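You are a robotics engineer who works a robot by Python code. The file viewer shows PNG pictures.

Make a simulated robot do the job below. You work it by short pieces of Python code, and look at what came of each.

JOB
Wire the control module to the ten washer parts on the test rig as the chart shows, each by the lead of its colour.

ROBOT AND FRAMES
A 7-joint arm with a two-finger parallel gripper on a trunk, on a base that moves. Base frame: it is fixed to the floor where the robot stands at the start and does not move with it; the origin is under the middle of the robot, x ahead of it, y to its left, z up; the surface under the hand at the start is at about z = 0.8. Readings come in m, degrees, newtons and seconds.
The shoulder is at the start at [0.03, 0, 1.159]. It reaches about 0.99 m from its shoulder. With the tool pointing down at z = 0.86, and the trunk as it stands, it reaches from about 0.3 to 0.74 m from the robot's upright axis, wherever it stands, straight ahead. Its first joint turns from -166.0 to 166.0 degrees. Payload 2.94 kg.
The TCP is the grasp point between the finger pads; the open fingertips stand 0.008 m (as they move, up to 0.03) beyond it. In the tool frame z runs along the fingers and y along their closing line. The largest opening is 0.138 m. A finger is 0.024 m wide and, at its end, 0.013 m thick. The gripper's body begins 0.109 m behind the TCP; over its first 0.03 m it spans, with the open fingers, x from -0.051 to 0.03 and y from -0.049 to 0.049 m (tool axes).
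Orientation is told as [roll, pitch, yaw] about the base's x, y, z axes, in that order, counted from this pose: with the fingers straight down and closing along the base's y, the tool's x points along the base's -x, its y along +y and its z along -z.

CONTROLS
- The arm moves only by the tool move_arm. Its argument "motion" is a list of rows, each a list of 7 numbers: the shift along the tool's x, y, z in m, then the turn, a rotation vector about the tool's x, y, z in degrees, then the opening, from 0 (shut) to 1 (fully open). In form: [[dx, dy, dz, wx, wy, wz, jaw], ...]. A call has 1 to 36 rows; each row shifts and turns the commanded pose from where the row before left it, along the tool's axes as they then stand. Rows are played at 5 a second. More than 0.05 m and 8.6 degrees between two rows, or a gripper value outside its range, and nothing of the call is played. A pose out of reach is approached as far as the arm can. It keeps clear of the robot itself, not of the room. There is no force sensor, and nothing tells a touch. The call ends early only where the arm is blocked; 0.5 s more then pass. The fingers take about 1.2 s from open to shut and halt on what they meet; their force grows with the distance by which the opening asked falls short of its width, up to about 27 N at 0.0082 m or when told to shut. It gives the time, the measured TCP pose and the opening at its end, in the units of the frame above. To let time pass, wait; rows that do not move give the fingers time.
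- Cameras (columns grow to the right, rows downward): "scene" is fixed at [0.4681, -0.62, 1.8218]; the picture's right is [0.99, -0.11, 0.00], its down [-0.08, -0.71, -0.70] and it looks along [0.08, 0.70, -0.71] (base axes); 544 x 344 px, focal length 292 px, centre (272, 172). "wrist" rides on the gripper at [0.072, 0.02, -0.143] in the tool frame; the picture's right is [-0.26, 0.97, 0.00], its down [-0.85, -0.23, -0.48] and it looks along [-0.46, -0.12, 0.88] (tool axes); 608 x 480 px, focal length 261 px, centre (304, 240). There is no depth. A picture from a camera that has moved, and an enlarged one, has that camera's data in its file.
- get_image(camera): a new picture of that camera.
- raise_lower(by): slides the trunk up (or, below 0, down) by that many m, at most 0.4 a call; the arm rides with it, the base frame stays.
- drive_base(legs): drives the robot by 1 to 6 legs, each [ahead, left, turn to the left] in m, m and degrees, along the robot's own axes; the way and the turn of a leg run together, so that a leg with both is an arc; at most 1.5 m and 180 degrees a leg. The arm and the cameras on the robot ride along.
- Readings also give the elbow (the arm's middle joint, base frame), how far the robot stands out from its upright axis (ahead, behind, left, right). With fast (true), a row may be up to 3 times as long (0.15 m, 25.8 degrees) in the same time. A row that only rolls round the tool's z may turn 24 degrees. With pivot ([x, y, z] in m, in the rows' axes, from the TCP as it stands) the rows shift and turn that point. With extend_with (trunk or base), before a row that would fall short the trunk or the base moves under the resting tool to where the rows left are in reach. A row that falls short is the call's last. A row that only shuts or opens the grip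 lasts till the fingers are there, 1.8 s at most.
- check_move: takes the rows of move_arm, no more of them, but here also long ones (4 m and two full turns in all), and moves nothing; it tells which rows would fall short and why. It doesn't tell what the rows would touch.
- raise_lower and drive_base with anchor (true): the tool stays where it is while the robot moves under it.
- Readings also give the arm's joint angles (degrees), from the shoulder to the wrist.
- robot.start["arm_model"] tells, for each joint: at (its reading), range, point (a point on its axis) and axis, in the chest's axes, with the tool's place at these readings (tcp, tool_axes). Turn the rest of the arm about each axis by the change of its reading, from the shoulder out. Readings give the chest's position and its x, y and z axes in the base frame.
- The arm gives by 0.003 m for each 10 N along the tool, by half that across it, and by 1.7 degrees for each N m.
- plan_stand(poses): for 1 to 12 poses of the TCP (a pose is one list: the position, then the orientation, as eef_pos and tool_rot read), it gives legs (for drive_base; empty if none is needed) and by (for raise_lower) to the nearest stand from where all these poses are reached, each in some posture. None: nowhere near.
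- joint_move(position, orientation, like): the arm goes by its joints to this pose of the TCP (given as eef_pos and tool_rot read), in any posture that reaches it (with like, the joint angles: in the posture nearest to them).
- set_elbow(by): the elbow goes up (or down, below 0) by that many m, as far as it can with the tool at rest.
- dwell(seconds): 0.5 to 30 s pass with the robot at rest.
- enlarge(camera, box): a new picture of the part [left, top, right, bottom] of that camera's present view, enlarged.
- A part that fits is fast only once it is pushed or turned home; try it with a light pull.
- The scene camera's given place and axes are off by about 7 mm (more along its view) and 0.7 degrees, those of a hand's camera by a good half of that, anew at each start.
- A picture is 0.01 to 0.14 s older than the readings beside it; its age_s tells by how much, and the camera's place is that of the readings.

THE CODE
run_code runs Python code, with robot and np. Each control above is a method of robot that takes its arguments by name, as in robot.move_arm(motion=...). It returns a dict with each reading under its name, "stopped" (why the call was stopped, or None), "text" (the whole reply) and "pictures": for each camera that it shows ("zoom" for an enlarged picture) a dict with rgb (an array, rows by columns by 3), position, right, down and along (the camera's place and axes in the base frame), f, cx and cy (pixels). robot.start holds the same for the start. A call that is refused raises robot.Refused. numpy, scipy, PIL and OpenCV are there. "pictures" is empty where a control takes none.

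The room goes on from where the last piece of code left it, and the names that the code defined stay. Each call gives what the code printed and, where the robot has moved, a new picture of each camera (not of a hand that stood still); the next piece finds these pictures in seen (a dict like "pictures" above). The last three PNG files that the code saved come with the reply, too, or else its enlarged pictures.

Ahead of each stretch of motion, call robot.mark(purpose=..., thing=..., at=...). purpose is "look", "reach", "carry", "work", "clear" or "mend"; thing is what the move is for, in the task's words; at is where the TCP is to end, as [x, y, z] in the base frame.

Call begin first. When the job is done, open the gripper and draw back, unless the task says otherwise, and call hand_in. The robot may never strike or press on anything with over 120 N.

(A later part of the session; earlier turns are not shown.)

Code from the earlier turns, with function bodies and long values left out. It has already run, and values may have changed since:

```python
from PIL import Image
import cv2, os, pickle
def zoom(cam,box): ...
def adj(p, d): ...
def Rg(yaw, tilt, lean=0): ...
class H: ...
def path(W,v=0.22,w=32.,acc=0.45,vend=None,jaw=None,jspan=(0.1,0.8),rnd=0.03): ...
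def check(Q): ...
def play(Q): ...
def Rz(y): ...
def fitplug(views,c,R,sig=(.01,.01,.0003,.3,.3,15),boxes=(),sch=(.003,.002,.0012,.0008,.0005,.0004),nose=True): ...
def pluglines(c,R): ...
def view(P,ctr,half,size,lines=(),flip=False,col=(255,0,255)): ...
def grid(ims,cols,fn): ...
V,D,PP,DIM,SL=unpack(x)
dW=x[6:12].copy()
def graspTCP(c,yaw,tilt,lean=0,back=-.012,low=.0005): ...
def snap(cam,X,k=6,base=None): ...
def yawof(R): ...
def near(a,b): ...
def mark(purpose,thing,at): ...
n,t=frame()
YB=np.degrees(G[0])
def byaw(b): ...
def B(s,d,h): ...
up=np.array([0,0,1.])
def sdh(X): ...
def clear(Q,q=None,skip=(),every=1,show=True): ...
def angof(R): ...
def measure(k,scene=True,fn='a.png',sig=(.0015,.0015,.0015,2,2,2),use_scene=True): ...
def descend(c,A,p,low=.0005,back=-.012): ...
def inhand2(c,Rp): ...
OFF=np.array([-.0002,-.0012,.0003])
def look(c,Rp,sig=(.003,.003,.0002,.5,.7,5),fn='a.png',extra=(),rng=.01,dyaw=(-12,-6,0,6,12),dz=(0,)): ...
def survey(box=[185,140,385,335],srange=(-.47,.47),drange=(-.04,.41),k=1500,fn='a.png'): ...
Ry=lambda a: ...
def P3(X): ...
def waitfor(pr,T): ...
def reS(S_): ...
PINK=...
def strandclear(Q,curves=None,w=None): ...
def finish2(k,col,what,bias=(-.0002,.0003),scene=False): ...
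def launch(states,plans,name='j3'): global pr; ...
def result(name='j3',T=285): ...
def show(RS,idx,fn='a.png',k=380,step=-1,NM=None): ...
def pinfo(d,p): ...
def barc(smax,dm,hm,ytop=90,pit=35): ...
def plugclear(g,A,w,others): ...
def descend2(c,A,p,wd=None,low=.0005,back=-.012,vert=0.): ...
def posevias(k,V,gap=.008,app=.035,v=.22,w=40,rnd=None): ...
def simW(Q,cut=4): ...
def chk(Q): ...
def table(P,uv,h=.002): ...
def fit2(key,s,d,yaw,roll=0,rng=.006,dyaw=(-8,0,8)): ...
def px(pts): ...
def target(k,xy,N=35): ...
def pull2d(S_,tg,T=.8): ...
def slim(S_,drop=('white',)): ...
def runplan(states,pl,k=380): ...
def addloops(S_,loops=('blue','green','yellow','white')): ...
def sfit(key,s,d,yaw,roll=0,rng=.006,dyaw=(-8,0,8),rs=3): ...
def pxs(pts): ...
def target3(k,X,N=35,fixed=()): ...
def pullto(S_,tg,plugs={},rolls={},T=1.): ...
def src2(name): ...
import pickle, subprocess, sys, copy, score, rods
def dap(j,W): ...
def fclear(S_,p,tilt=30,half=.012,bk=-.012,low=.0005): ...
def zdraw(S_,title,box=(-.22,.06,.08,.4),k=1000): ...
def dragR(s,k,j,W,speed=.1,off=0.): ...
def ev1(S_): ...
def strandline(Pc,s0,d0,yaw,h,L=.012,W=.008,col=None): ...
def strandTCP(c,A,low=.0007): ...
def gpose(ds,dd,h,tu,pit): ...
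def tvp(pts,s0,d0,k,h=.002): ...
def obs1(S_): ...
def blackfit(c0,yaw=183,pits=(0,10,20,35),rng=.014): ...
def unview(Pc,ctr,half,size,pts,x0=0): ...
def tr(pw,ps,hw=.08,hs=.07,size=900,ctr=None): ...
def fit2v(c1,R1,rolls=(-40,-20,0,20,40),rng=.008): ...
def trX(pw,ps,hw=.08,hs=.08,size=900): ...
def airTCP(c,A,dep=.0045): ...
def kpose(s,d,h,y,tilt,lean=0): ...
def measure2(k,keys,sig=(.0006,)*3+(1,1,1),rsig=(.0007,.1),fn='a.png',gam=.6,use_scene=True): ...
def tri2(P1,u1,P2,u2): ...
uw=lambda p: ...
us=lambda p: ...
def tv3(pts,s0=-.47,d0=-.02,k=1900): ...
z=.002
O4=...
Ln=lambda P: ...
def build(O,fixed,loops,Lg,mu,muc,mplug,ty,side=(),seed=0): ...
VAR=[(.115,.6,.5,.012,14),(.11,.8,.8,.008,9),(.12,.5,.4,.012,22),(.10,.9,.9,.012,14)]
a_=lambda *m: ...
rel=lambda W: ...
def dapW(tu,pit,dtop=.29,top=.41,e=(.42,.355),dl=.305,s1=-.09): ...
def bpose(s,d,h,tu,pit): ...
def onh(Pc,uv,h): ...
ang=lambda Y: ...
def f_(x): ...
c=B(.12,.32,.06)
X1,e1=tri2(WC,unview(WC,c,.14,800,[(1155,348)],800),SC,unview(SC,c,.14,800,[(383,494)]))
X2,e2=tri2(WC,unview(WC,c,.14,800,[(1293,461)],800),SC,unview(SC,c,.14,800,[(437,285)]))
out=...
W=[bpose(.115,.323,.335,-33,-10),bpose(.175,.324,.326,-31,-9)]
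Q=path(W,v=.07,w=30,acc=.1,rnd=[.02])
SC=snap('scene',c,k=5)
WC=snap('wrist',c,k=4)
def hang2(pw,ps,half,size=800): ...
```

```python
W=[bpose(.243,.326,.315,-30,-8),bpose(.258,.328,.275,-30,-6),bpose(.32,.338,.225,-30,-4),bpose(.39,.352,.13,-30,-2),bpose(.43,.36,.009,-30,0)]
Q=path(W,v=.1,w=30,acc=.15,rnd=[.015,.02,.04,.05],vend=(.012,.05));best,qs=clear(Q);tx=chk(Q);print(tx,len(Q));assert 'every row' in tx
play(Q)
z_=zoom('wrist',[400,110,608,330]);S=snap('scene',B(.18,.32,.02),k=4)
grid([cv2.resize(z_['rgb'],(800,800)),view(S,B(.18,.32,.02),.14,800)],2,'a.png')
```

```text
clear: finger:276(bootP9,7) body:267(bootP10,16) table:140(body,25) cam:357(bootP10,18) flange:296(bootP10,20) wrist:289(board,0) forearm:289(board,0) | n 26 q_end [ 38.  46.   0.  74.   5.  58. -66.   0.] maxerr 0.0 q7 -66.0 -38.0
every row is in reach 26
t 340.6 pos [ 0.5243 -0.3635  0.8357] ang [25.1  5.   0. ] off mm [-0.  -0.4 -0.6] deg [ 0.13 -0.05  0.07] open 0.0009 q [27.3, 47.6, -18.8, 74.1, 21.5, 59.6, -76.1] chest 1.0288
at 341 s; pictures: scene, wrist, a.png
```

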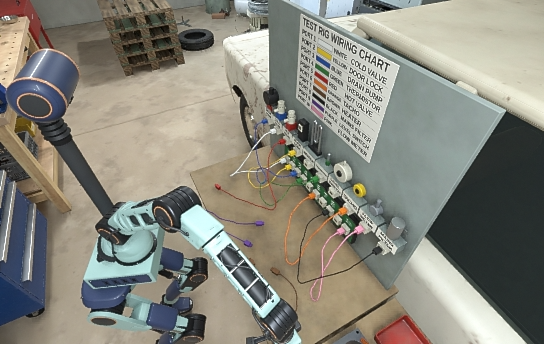

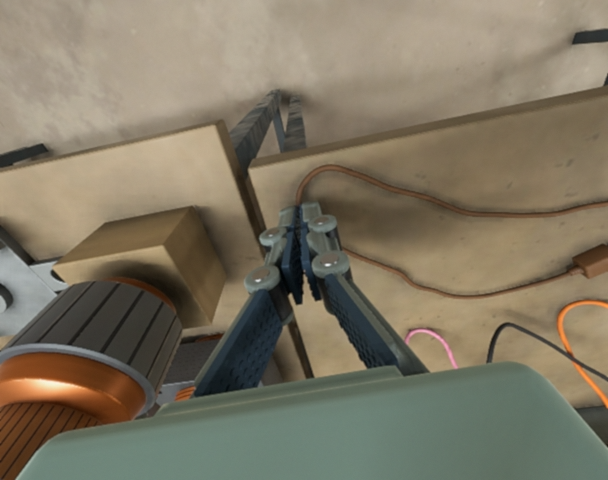

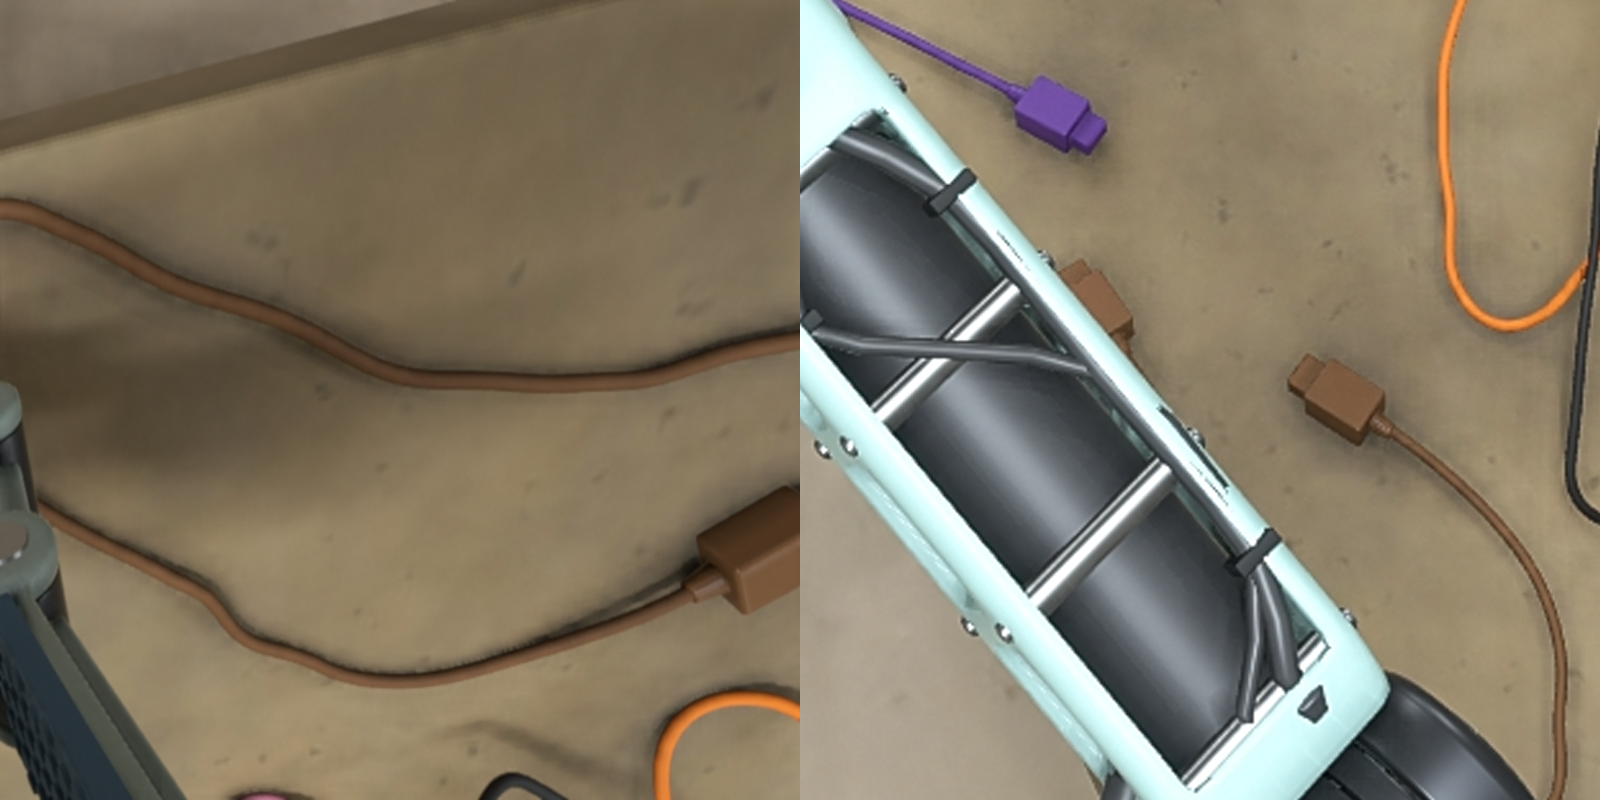

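```python
im=survey(box=[170,140,385,344],srange=(-.47,.47),drange=(-.02,.5),k=1900)
ims=[sfit('red1',-.293,.313,198,roll=-90),sfit('brown1',.13,.335,172,rng=.012),sfit('brown2',.2,.277,205,rng=.014),sfit('purple1',.0435,.316,33),sfit('purple2',-.02,.232,65)]
grid(ims,5,'b.png')
Wf=adj(robot.get_image(camera='wrist')['pictures']['wrist'],dW)
print(onh(Wf,[(300,190),(312,173),(335,167),(365,178),(400,191),(440,203),(475,213),(520,214),(565,213),(607,204)],.003).round(3).tolist(),onh(Wf,[(345,250),(380,263),(400,272),(420,287),(460,296),(500,292),(540,283),(572,272)],.003).round(3).tolist())
```

```text
red1 [-0.2913  0.3143  0.0089] [-159.4   -0.1  -90.1] [(68, 75)]
brown1 [0.1266 0.3356 0.0067] [-177.9   -0.8   -0.8] [(40, 84)]
brown2 [0.1987 0.2724 0.0067] [-151.3   -0.9   -0.8] [(77, 83)]
purple1 [0.0441 0.316  0.0067] [31.5 -0.1  0.7] [(87, 100)]
purple2 [-0.0195  0.2338  0.0067] [63.4 -0.3  1.5] [(97, 99)]
[[0.428, 0.382, 0.003], [0.417, 0.392, 0.003], [0.402, 0.393, 0.003], [0.383, 0.381, 0.003], [0.36, 0.367, 0.003], [0.331, 0.352, 0.003], [0.304, 0.338, 0.003], [0.271, 0.33, 0.003], [0.237, 0.324, 0.003], [0.209, 0.326, 0.003]] [[0.403, 0.324, 0.003], [0.375, 0.305, 0.003], [0.359, 0.291, 0.003], [0.341, 0.269, 0.003], [0.303, 0.249, 0.003], [0.267, 0.247, 0.003], [0.234, 0.251, 0.003], [0.209, 0.259, 0.003]]
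at 341 s; pictures: a.png, b.png
```

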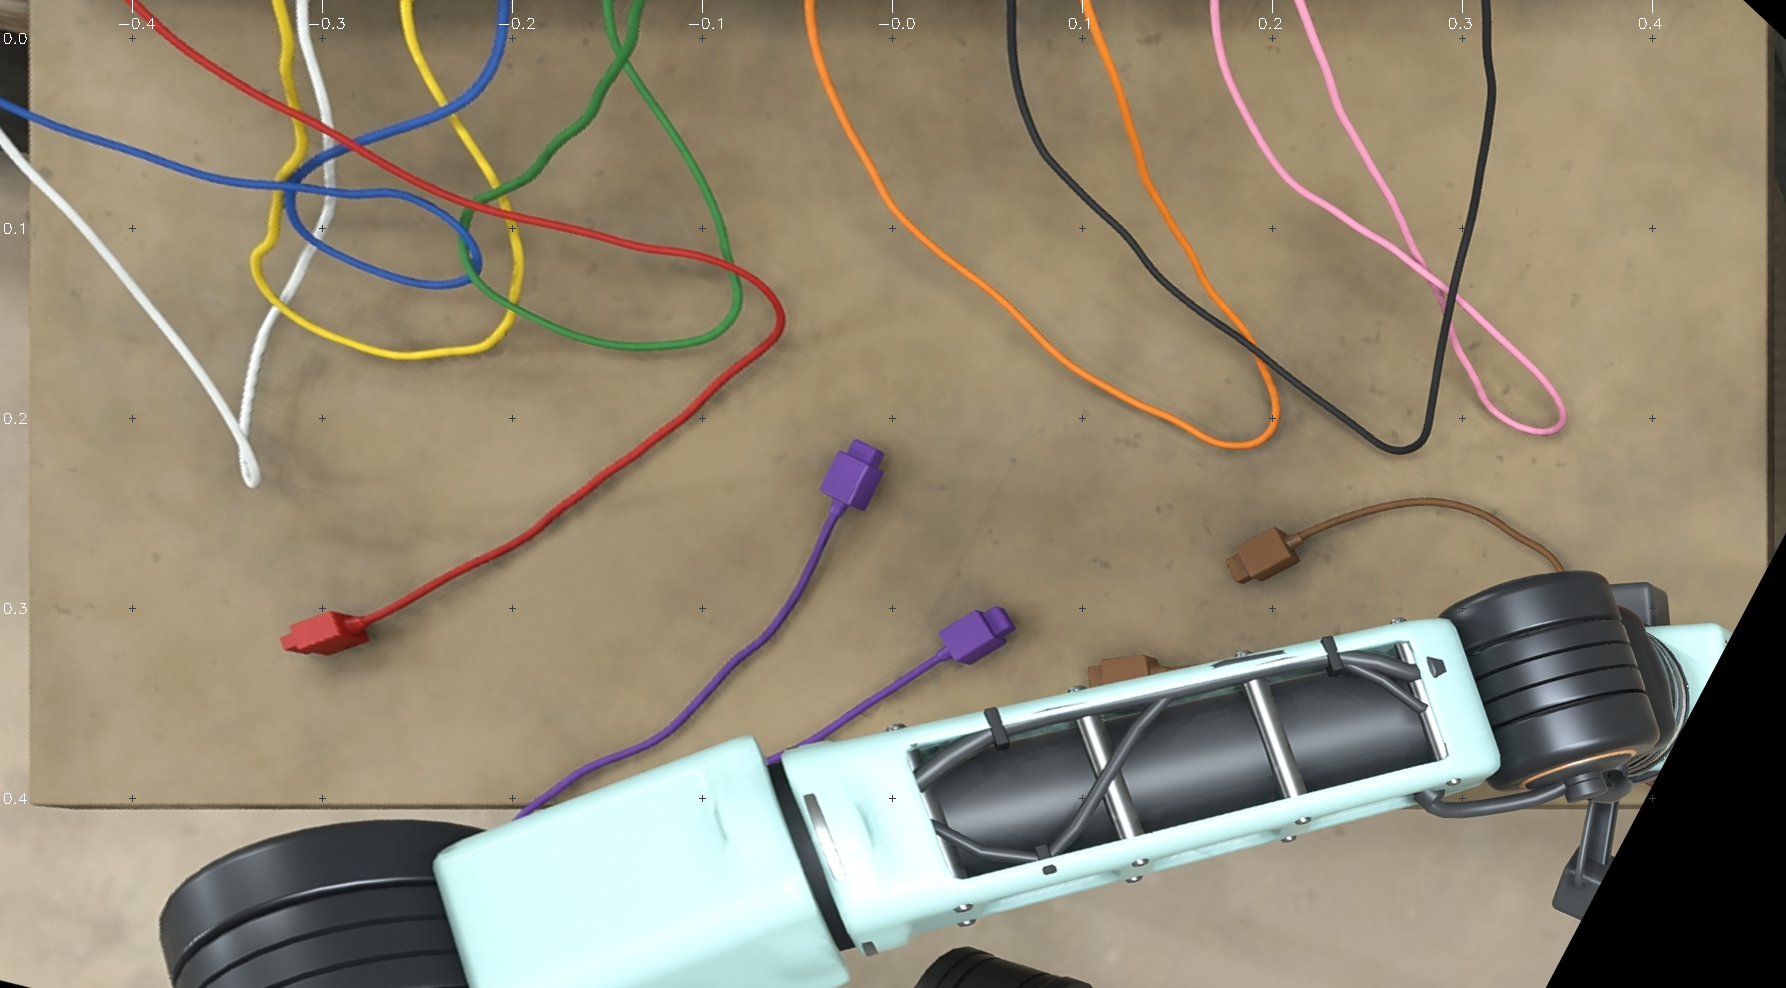

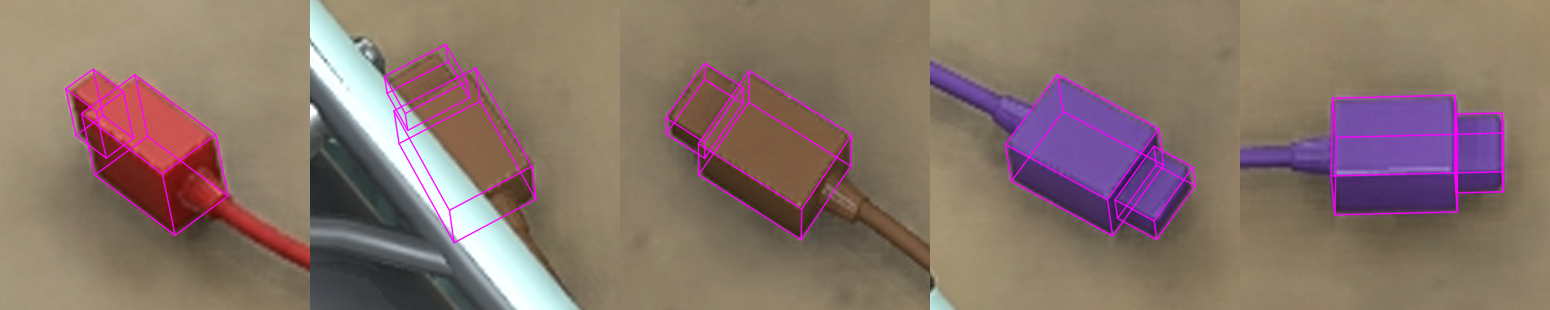

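```python
flat=lambda P:np.array([(s,-d,.006 if i in (0,len(P)-1) else .002) for i,(s,d) in enumerate(P)])
O5=dict(brown=flat([(.146,.3348),(.18,.331),(.209,.326),(.237,.324),(.271,.33),(.304,.338),(.331,.352),(.36,.367),(.383,.381),(.402,.393),(.417,.392),(.428,.382),(.43,.36),(.424,.342),(.403,.324),(.375,.305),(.359,.291),(.341,.269),(.303,.247),(.267,.244),(.24,.252),(.216,.263)]),
 purple=np.vstack([tv3([(945,655,.006),(880,698,z),(810,740,z),(770,760,z)]),flat([(-.12,.402),(-.155,.432),(-.185,.462),(-.212,.462),(-.218,.436)])*[1,1,0]+[0,0,z],tv3([(520,815,z),(590,768,z),(660,740,z),(700,705,z),(735,665,z),(770,635,z),(800,595,z),(820,555,z),(838,508,.006)])]),
 red=np.vstack([tv3([(368,621,.008),(420,593,.003),(470,564,z),(520,541,z),(550,515,z),(590,486,z),(640,452,z),(690,412,.004),(720,380,.01),(755,355,.02),(778,333,.03),(781,305,.042),(760,277,.057),(720,258,.074)]),O4['red'][14:]]))
print({k:round(Ln(v),3) for k,v in O5.items()})
S9=[build(O5,['red2'],['green','yellow','blue','white','orange','black'],*v,side=[('red1',-90)],seed=i) for i,v in enumerate(VAR)]
for S_ in S9: print([pinfo(S_,p) for p in ('red1','brown1','brown2','purple1','purple2')])
plans=[[a_('brown1','M')],[a_('brown2','M')],[a_('brown1','M'),a_('purple1','M')],[a_('brown2','M'),a_('purple1','M')],[a_('purple1','M')],[a_('purple2','M')]]
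NM=['b1M','b2M','b1M p1M','b2M p1M','p1M','p2M']
launch(S9,plans);RS=result();show(RS,range(len(plans)),k=470,NM=NM)
job=dict(states=[S_.__dict__ for S_ in S9],static=[PINK],leads=['red','brown','purple'],done=[('red2','P'),('black1','P'),('black2','M'),('dapex',0)],maxc=24,width=8,dw=0,nM=0)
pickle.dump(job,open('s9','wb'))
pr=subprocess.Popen([sys.executable,'search2.py','s9'],stdout=open('s9.err','w'),stderr=subprocess.STDOUT)
```

```text
{'brown': np.float64(0.59), 'purple': np.float64(0.586), 'red': np.float64(0.603)}
[(-29, 32, -145, -90), (13, 34, -173, 0), (20, 27, -152, 0), (5, 32, 27, 86), (-2, 23, 62, 2)]
[(-29, 32, -145, -90), (13, 34, -174, 0), (20, 27, -152, 0), (5, 32, 25, 3), (-2, 23, 63, 1)]
[(-29, 32, -145, -90), (13, 34, -172, 0), (20, 27, -152, 0), (4, 32, 29, 85), (-2, 23, 59, 2)]
[(-29, 32, -145, -90), (13, 34, -174, 0), (20, 27, -153, 0), (4, 32, 28, 86), (-2, 23, 62, 2)]
at 341 s; pictures: a.png
```

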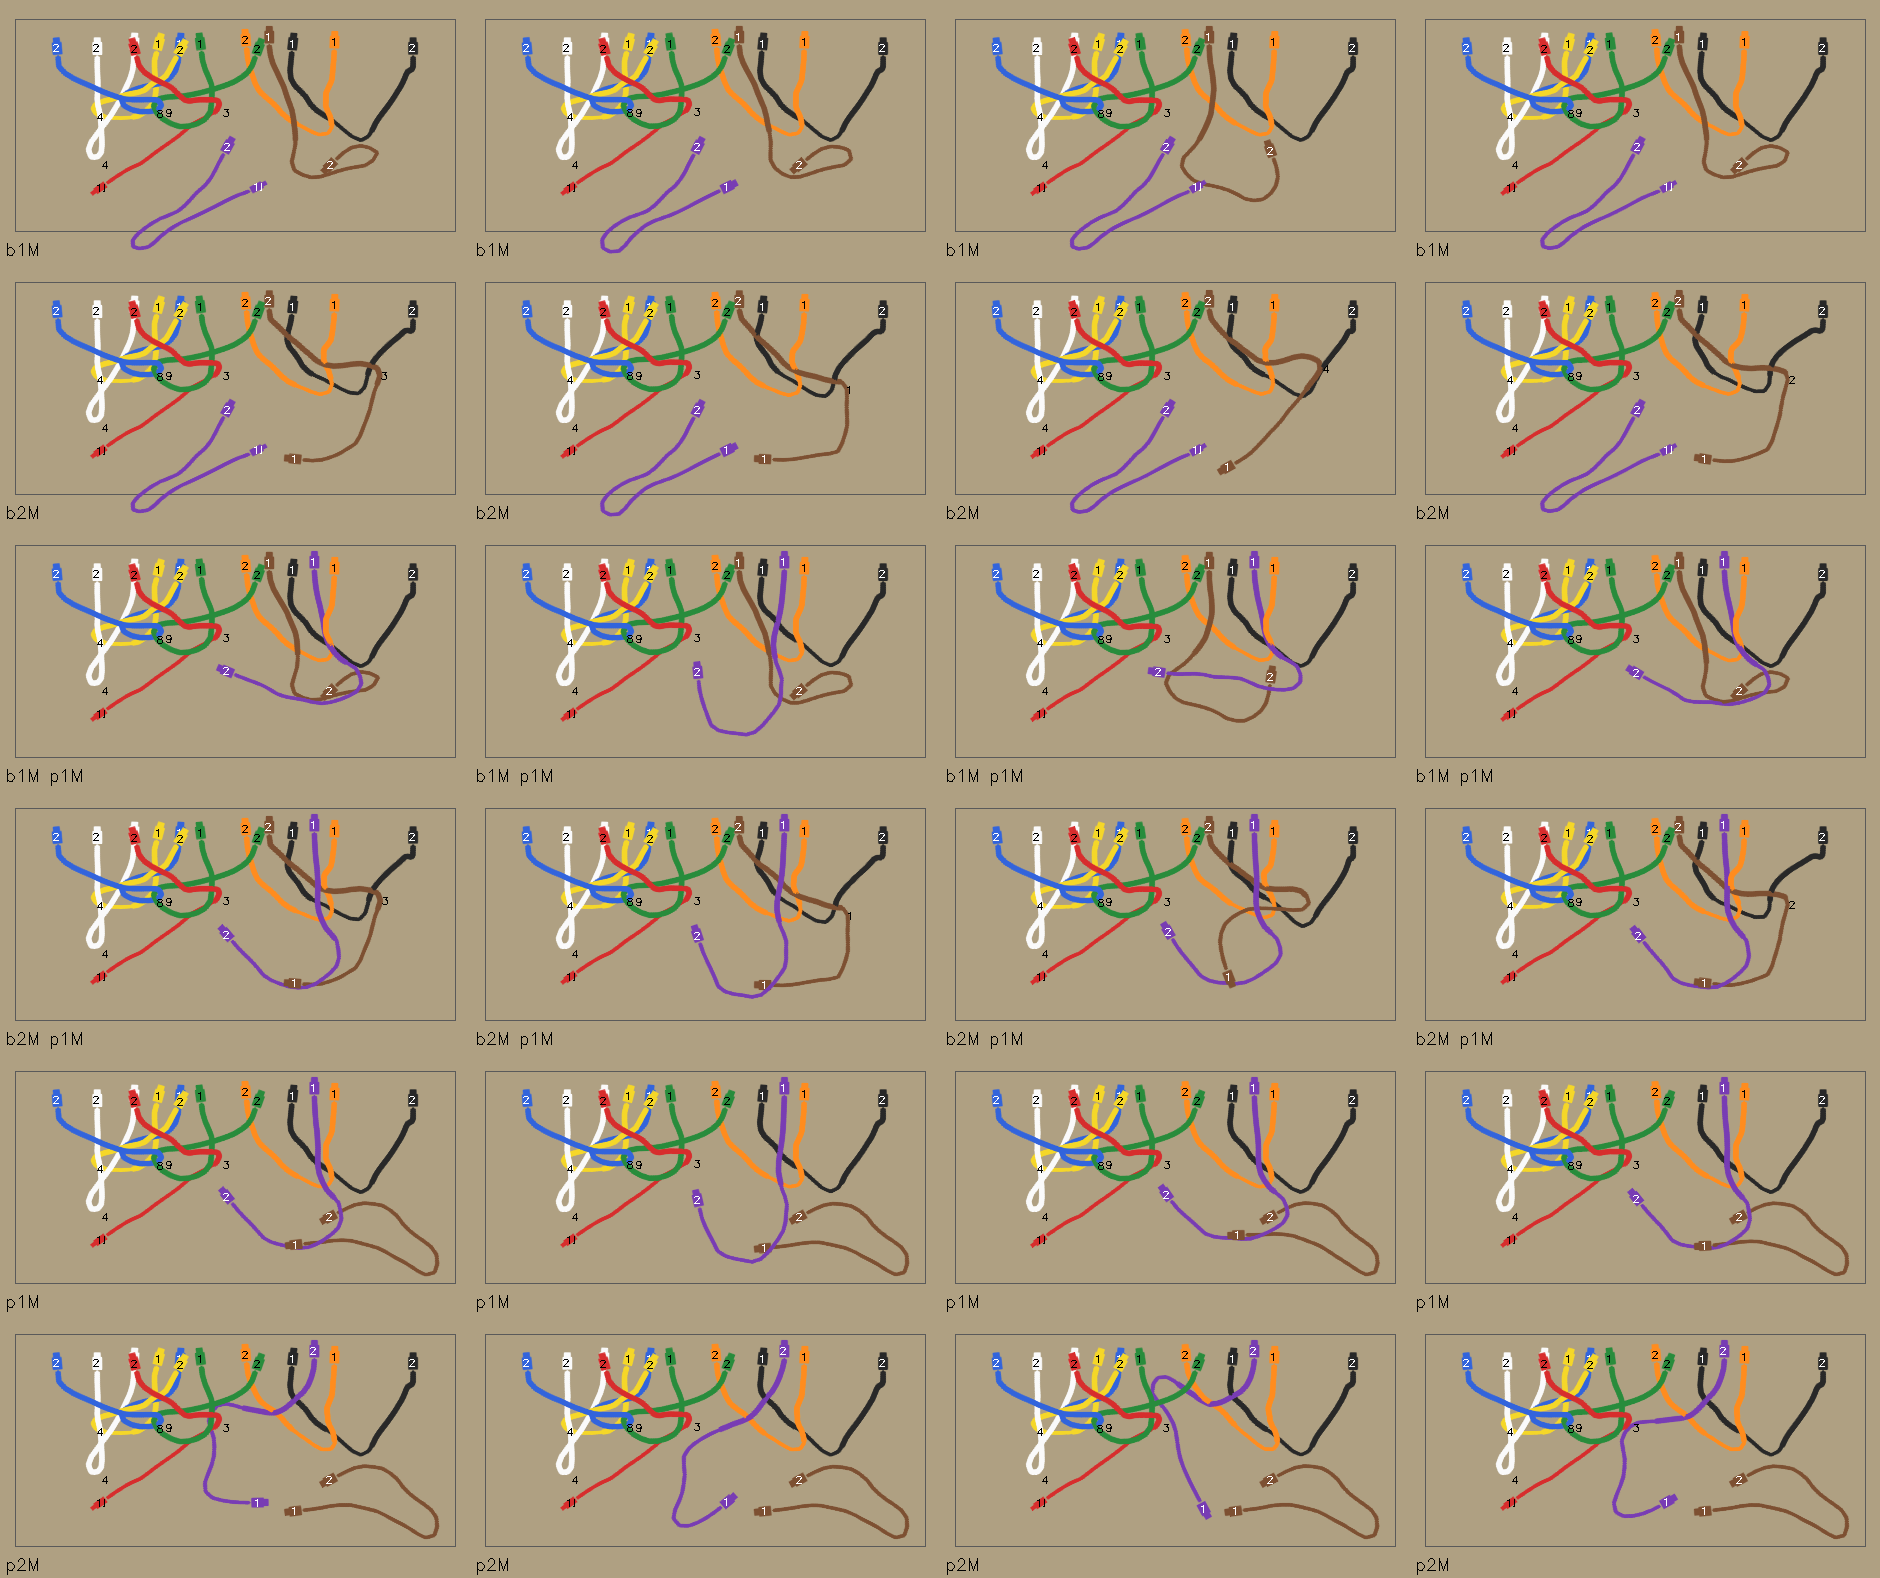

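```python
waitfor(pr,288); print(open('s9.err').read()); print(open('s9.log').read())
```

```text
1.9 0.2 purple2M [0.2]
2.4 0.0 brown2M [0.0]
2.4 0.5 purple2Mhi [0.2]
2.6 0.0 purple2P [0.0]
2.6 0.2 brown2Mwide [0.0]
3.3 0.2 purple2Phi [0.0]
3.4 0.0 brown2P [0.0]
3.6 0.0 brown1M [0.0]

1.9 0.2 purple2M brown2M [0.2, 0.0]
2.1 0.2 brown2M purple2M [0.0, 0.2]
2.2 0.0 brown2M purple2P [0.0, 0.0]
2.2 0.6 purple2M purple1P [0.2, 0.4]
2.4 0.2 brown2Mwide purple2P [0.0, 0.0]
2.9 0.2 purple2M brown2P [0.2, 0.0]
2.9 0.5 purple2M brown1Phi [0.2, 0.0]
2.9 0.2 purple2M brown1P [0.2, 0.0]


at 341 s; pictures: none, as the robot has not moved
```

```python
c,Rp=PP['brown2'];Hs=(H.p.copy(),H.a.copy(),H.jaw)
for tilt in (35,):
    A=np.array([near(yawof(Rp),130),tilt,0]);g=graspTCP(c,*A)-OFF;u=-Rg(*A)[:,2]*.6+up*.4;u/=np.linalg.norm(u)
    Q=path([(H.p+.05*up,H.a),(g+.08*u,A+[-15,-3,0]),(g+.04*u,A),(g,A)],v=.2,w=40,jaw=.031/.138,rnd=[.04,.03,.01]);best,qs=clear(Q);print(check(Q)[:300]);print(strandclear(Q))
waitfor(pr,270);print(open('s9.log').read())
```

```text
clear: finger:149(bootP9,15) body:114(bootP9,16) table:90(cam,18) cam:143(bootP10,16) flange:118(bootP10,16) wrist:92(bootP10,17) forearm:92(bootP10,17) | n 19 q_end [  23.   63.    8.   51.    6.   99. -158.    0.] maxerr 0.0 q7 -158.0 -68.0
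every row is in reach
{'yellow': '370(finger,18)', 'blue': '355(finger,18)', 'green': '245(body,16)', 'white': '436(finger,18)', 'pink': '20(cam,18)', 'orange': '28(finger,18)', 'black': '37(finger,18)'}
1.9 0.2 purple2M [0.2]
2.4 0.0 brown2M [0.0]
2.4 0.5 purple2Mhi [0.2]
2.6 0.0 purple2P [0.0]
2.6 0.2 brown2Mwide [0.0]
3.3 0.2 purple2Phi [0.0]
3.4 0.0 brown2P [0.0]
3.6 0.0 brown1M [0.0]

1.9 0.2 purple2M brown2M [0.2, 0.0]
2.1 0.2 brown2M purple2M [0.0, 0.2]
2.2 0.0 brown2M purple2P [0.0, 0.0]
2.2 0.6 purple2M purple1P [0.2, 0.4]
2.4 0.2 brown2Mwide purple2P [0.0, 0.0]
2.9 0.2 purple2M brown2P [0.2, 0.0]
2.9 0.5 purple2M brown1Phi [0.2, 0.0]
2.9 0.2 purple2M brown1P [0.2, 0.0]

2.3 0.6 purple2M brown2M purple1P [0.2, 0.0, 0.4]
2.3 0.6 brown2M purple2M purple1P [0.0, 0.2, 0.4]
2.3 0.6 brown2M purple2P purple1M [0.0, 0.0, 0.6]
2.6 0.9 brown2Mwide purple2P purple1M [0.0, 0.0, 0.6]
2.6 0.2 purple2M brown2M brown1P [0.2, 0.0, 0.0]
2.7 0.9 purple2M purple1P brown1Mhi [0.2, 0.4, 0.1]
2.8 0.5 purple2M brown2M brown1Phi [0.2, 0.0, 0.0]
3.0 0.6 purple2M purple1P brown2P [0.2, 0.4, 0.0]

2.8 0.6 purple2M brown2M brown1P purple1P [0.2, 0.0, 0.0, 0.4]
2.9 0.8 purple2M purple1P brown2P brown1M [0.2, 0.4, 0.0, 0.2]
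3.0 0.9 purple2M brown2M brown1Phi purple1P [0.2, 0.0, 0.0, 0.4]
3.1 1.0 brown2M purple2P purple1M brown1P [0.0, 0.0, 0.6, 0.4]
3.2 1.0 purple2M purple1P brown2P brown1Mhi [0.2, 0.4, 0.0, 0.2]
3.4 1.2 brown2Mwide purple2P purple1M brown1P [0.0, 0.0, 0.6, 0.4]

4.8 4.8 purple2M brown2M brown1P purple1P red1M [0.2, 0.0, 0.0, 0.4, 4.2]
5.0 5.0 purple2M purple1P brown2P brown1M red1M [0.2, 0.4, 0.0, 0.2, 4.2]
5.1 5.1 purple2M brown2M brown1Phi purple1P red1M [0.2, 0.0, 0.0, 0.4, 4.2]
5.2 5.2 brown2M purple2P purple1M brown1P red1M [0.0, 0.0, 0.6, 0.4, 4.2]
5.2 5.2 purple2M purple1P brown2P brown1Mhi red1M [0.2, 0.4, 0.0, 0.2, 4.2]
5.4 5.4 brown2Mwide purple2P purple1M brown1P red1M [0.0, 0.0, 0.6, 0.4, 4.2]

END
at 341 s; pictures: scene, wrist
```

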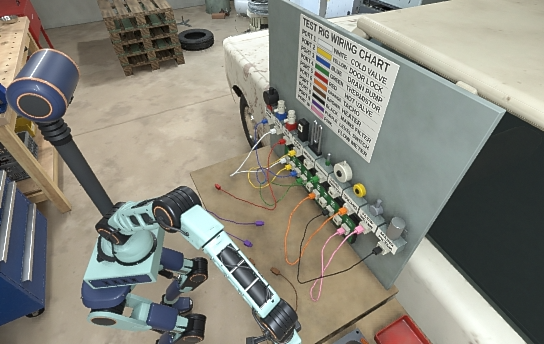

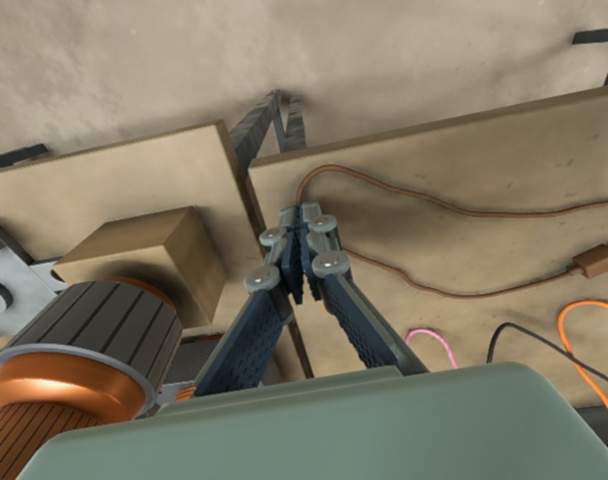

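```python
mark('clear','brown lead',H.p+.04*up);play([(H.p,H.a,.012/.138)]*2)
c,Rp=PP['brown2'];A=np.array([near(yawof(Rp),130),35,0]);g=graspTCP(c,*A)-OFF;u=-Rg(*A)[:,2]*.6+up*.4;u/=np.linalg.norm(u)
Q=path([(H.p+.055*up-.01*t,H.a+[6,0,0]),(g+.075*u-.015*n,A+[-15,-3,0]),(g+.04*u,A)],v=.2,w=42,jaw=.031/.138,jspan=(.2,.7),rnd=[.04,.03]);best,qs=clear(Q);tx=chk(Q);assert 'every row' in tx
mark('reach','brown lead plug',g);play(Q)
c,Rp,f=look(c,Rp,rng=.006,dyaw=(-6,0,6));print(sdh(c[None]),f)
```

```text
t 341.4 pos [ 0.5243 -0.3635  0.8357] ang [25.1  5.   0. ] off mm [-0.1 -0.3 -0.5] deg [ 0.13 -0.05  0.07] open 0.0119 q [27.3, 47.5, -18.8, 74.2, 21.5, 59.5, -76.1] chest 1.0288 
clear: finger:155(bootP9,16) body:112(bootP9,16) table:128(cam,16) cam:140(bootP10,16) flange:117(bootP10,16) wrist:96(bootP10,16) forearm:96(bootP10,16) | n 17 q_end [  23.   64.    7.   42.    6.  107. -158.    0.] maxerr 0.0 q7 -158.0 -69.0
t 345.3 pos [ 0.5527 -0.1359  0.8708] ang [140.  35.   0.] off mm [0.  0.9 1.1] deg [-0.06  0.05 -0.2 ] open 0.0302 q [23.3, 64.1, 8.9, 41.8, 5.1, 106.8, -156.8] chest 1.0289 
plug moved [2.6 5.5 0. ] h 6.8 [134.8  -0.7  -0.5] [(54, 76)]
[[0.1945 0.268  0.0068]] 0.7105263157894737
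at 345 s; pictures: scene, wrist, a.png
```

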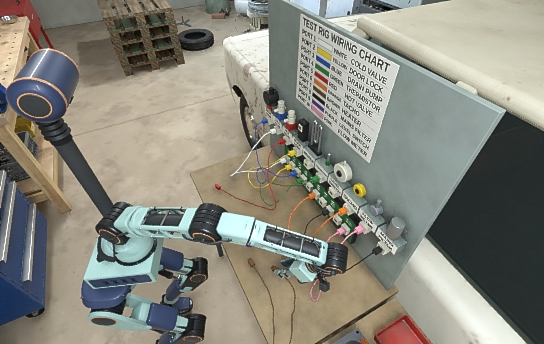

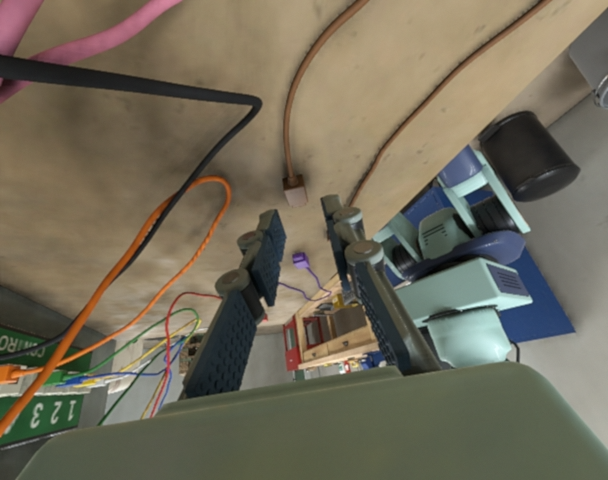

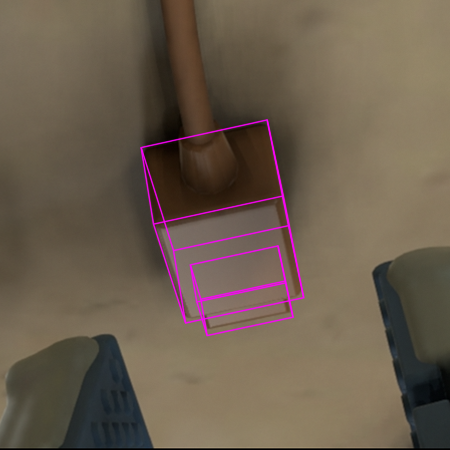

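```python
A=np.array([near(yawof(Rp),130),35,0]);descend(c,A,H.lp);inhand2(c,Rp)
assert .0145<H.r['opening']<.019
Q,p1=posevias('M7',[(.175,.275,.05,196,0),(.095,.235,.1,135,0),(.075,.13,.115,96,0)],v=.2,rnd=[.03,.07,.05,.025]);best,qs=clear(Q,skip=('M7',));print(strandclear(Q));tx=chk(Q);print(tx)
Image.fromarray(H.hview).save('a.png')
```

```text
t 347.4 pos [ 0.5419 -0.1231  0.8332] ang [134.8  35.    0. ] off mm [ 0.5 -0.3  0.5] deg [ 0.23 -0.23  0.13] open 0.0177 q [24.8, 61.6, 9.3, 53.5, 7.3, 96.7, -154.3] chest 1.0289 
in hand [-1.1  0.5 31.7] prior [-1.4  0.4 31.8] yaw,tilt,lean [-1.6 34.3  0.8] [(17, 73)]
clear: finger:17(plugM6,19) body:33(bootP6,19) table:98(cam,0) cam:115(bootP6,19) flange:103(bootP6,19) wrist:109(bootP10,0) forearm:109(bootP10,0) | n 20 q_end [ -5.  30.  -3.  94.  27.  25. -37.   0.] maxerr 0.0 q7 -154.0 -37.0
{'yellow': '155(body,19)', 'blue': '160(finger,19)', 'green': '6(finger,19)', 'white': '256(finger,19)', 'pink': '37(cam,0)', 'orange': '19(finger,16)', 'black': '23(finger,19)'}
every row is in reach
at 347 s; pictures: scene, wrist, a.png
```

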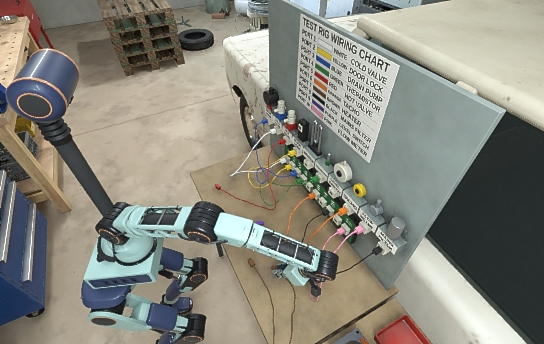

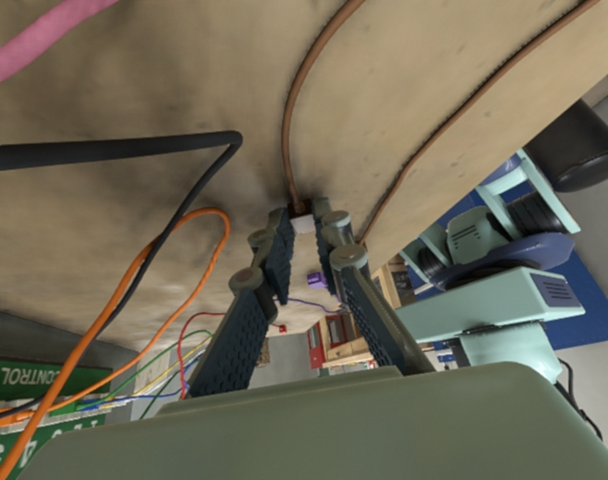

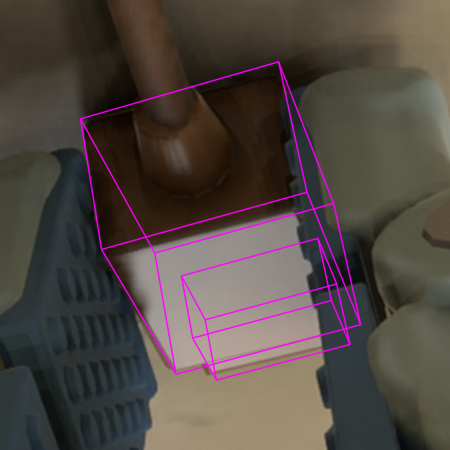

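```python
H.hR=Rg(-.3,34.8,.3).T;H.hc=np.array([-.0013,.0003,.0317]);print(angof(H.hR.T))
Q,p1=posevias('M7',[(.175,.275,.05,196,0),(.095,.235,.1,135,0),(.075,.13,.115,96,0)],v=.2,rnd=[.03,.07,.05,.025]);best,qs=clear(Q,skip=('M7',));assert 'every row' in chk(Q)
mark('carry','brown lead plug to port 7',p1);play(Q);e=measure('M7',sig=(.0008,)*3+(1,1,1))
```

```text
[-0.3 34.8  0.3]
clear: finger:16(plugM6,18) body:34(bootP6,18) table:98(cam,0) cam:117(bootP6,18) flange:104(bootP6,18) wrist:110(bootP10,0) forearm:110(bootP10,0) | n 19 q_end [ -5.  30.  -3.  95.  28.  25. -40.   0.] maxerr 0.0 q7 -154.0 -40.0
t 351.7 pos [0.6902 0.085  0.9313] ang [20.9 34.8  0.3] off mm [ 0.3 -1.   1.2] deg [ 0.05 -0.3  -0.55] open 0.0177 q [-7.7, 29.7, -6.0, 94.8, 32.1, 24.9, -42.7] chest 1.0287 
wrist reg [ 0.04  0.83  0.41 -0.01 -0.03 -0.  ] {'M5': 24, 'M9': 24}
scene reg [-0.02  0.02  0.  ] {'M7': 12, 'M9': 18}
nose: right 0.90 up 1.36 gap 7.06 mm; yaw,pitch,roll [-0.4 -0.8 -0.1] [(18, 72), (20, 80)] hand [-1.5 -0.  32.1] moved [-0.2 -0.3  0.4] [-0.4 34.3  0.3] off [ 0.3 -1.3  1.5]
at 352 s; pictures: scene, wrist, a.png
```

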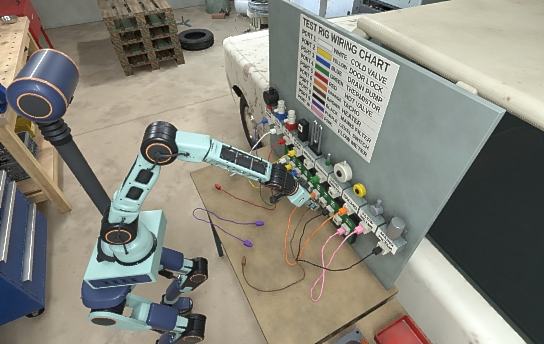

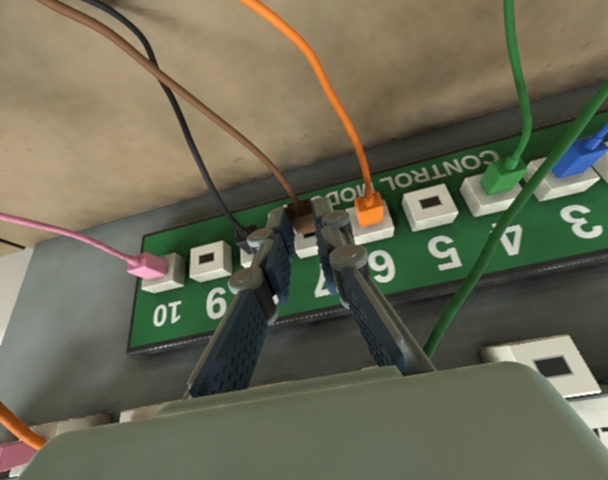

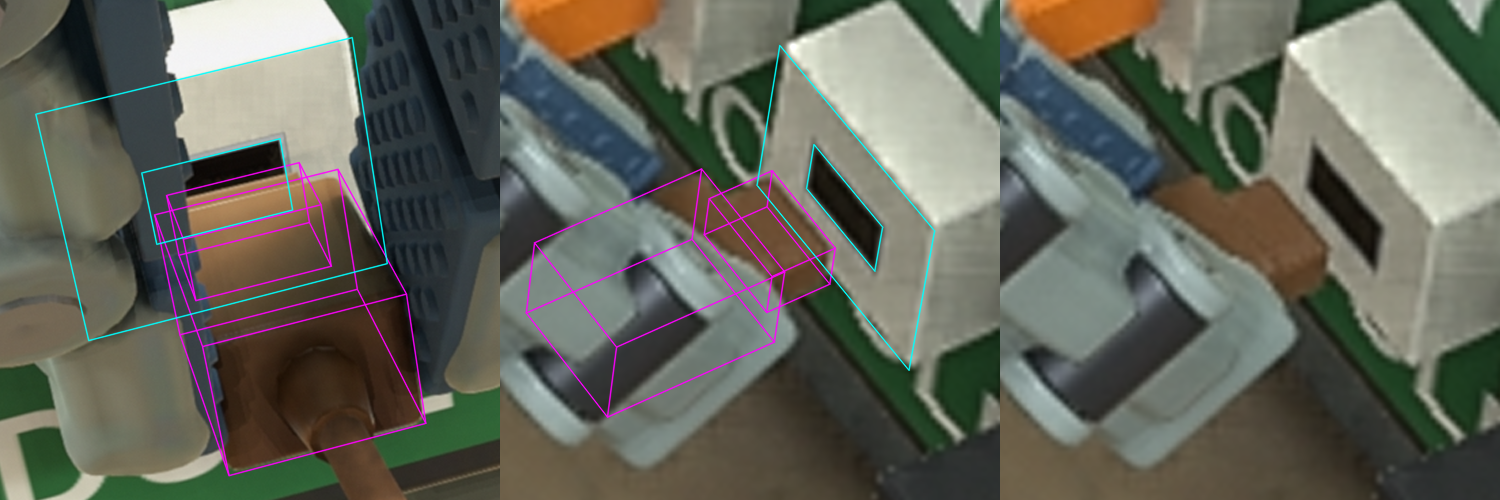

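```python
finish2('M7','brown','brown lead plug into port 7',bias=(-.0001,.0004))
```

```text
t 353.2 pos [0.7018 0.0904 0.9307] ang [21.2 34.2  0.3] off mm [-1.6 -1.7  2.8] deg [ 0.09 -0.05 -0.1 ] open 0.0177 q [-8.4, 31.6, -6.9, 91.4, 30.9, 27.5, -41.1] chest 1.0285 
wrist reg [ 0.3   0.1  -0.27 -0.01 -0.03 -0.01] {'M5': 24, 'M9': 24}
nose: right 0.50 up 0.55 gap -2.42 mm; yaw,pitch,roll [0.2 0.7 0.6] [(19, 72)] hand [-1.3 -0.1 32.2] moved [ 0.2 -0.1  0.1] [-0.4 34.9 -0. ] off [-2.1 -3.1  2.2]
  lag 2.9
t 354.9 pos [0.7043 0.0913 0.9307] ang [21.2 34.2  0.3] off mm [1.3 0.1 1.2] deg [ 0.24 -0.2  -0.14] open 0.0177 q [-8.4, 32.2, -6.7, 90.5, 30.9, 27.3, -41.0] chest 1.0285 
wrist reg [-0.24  0.52  0.68  0.   -0.03 -0.01] {'M5': 24, 'M9': 24}
scene reg [-0.03  0.01 -0.01] {'M9': 18}
nose: right -0.04 up 0.32 gap -8.68 mm; yaw,pitch,roll [0.5 0.5 0.7] [(19, 72)] hand [-1.3  0.  32.2] moved [0.  0.2 0.1] [-0.8 35.1 -0.2] off [ 1.  -1.5  1.9]
  pull lag -0.6
at 355 s; pictures: scene, wrist, a.png
```

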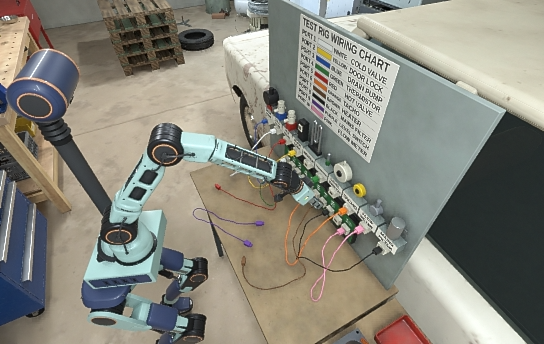

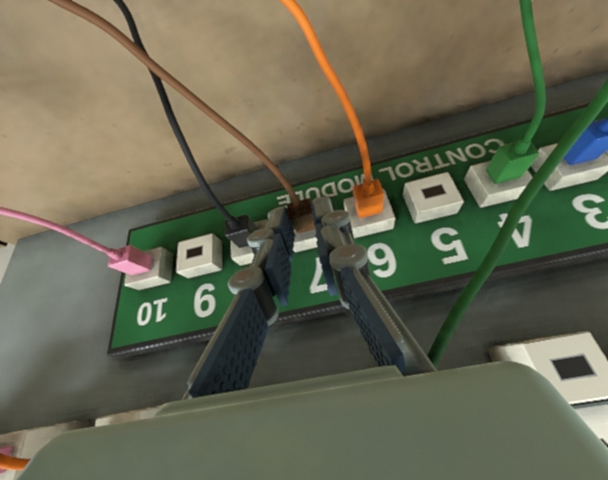

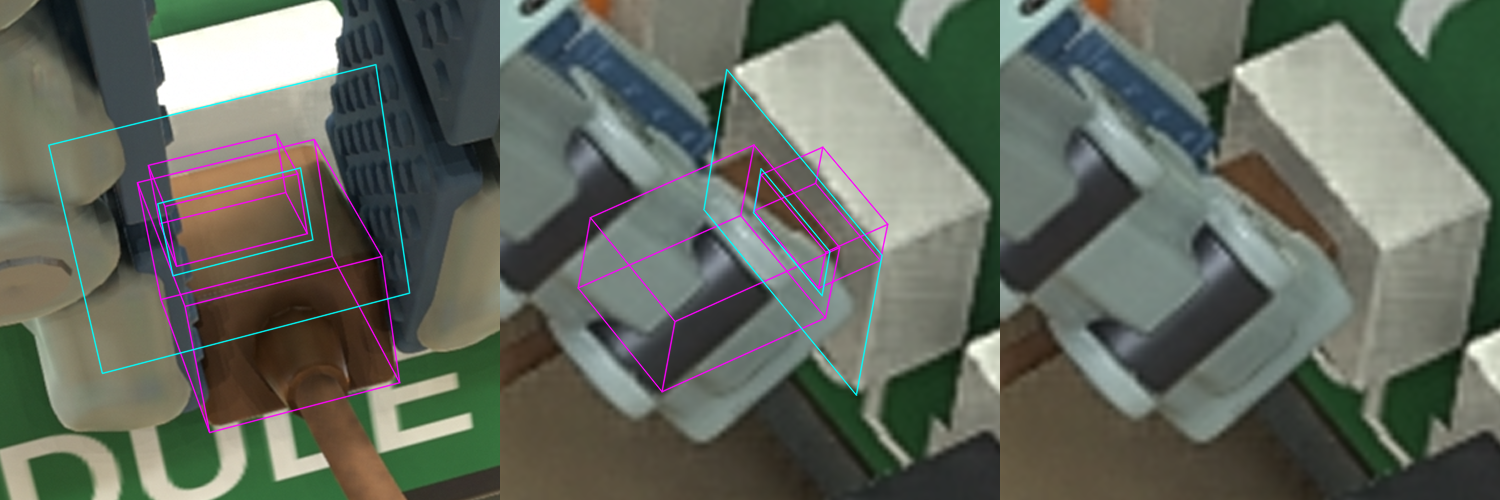

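```python
def freeroll(S_,p,T=1.5):
    "hold the plug's axis a little above the table and let it roll freely"
    S_=reS(S_);I=S_.idx(p);S_.w[I]=0;X=S_.x[I].copy();N=int(T/S_.dt)
    for i in range(N): S_.x[I]=X+[0,0,.012*min(1,3*i/N)];S_.step()
    return pinfo(S_,p)[3]
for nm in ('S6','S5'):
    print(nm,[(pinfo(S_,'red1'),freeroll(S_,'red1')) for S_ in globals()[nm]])
for nm in ('RSr','SNc','RA','SNb'):
    v=globals()[nm];print(nm,type(v),len(v),type(v[0]) if isinstance(v,list) else '')
im=survey(box=[170,140,385,344],srange=(-.47,.47),drange=(-.02,.5),k=1900)
```

```text
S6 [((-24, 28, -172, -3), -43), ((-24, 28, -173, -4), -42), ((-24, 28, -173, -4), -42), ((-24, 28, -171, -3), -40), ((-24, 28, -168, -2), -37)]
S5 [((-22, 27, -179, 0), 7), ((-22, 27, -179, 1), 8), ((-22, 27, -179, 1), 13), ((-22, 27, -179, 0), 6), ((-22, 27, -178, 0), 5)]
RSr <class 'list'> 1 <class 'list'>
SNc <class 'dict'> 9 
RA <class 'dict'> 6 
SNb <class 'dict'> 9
at 355 s; pictures: a.png
```

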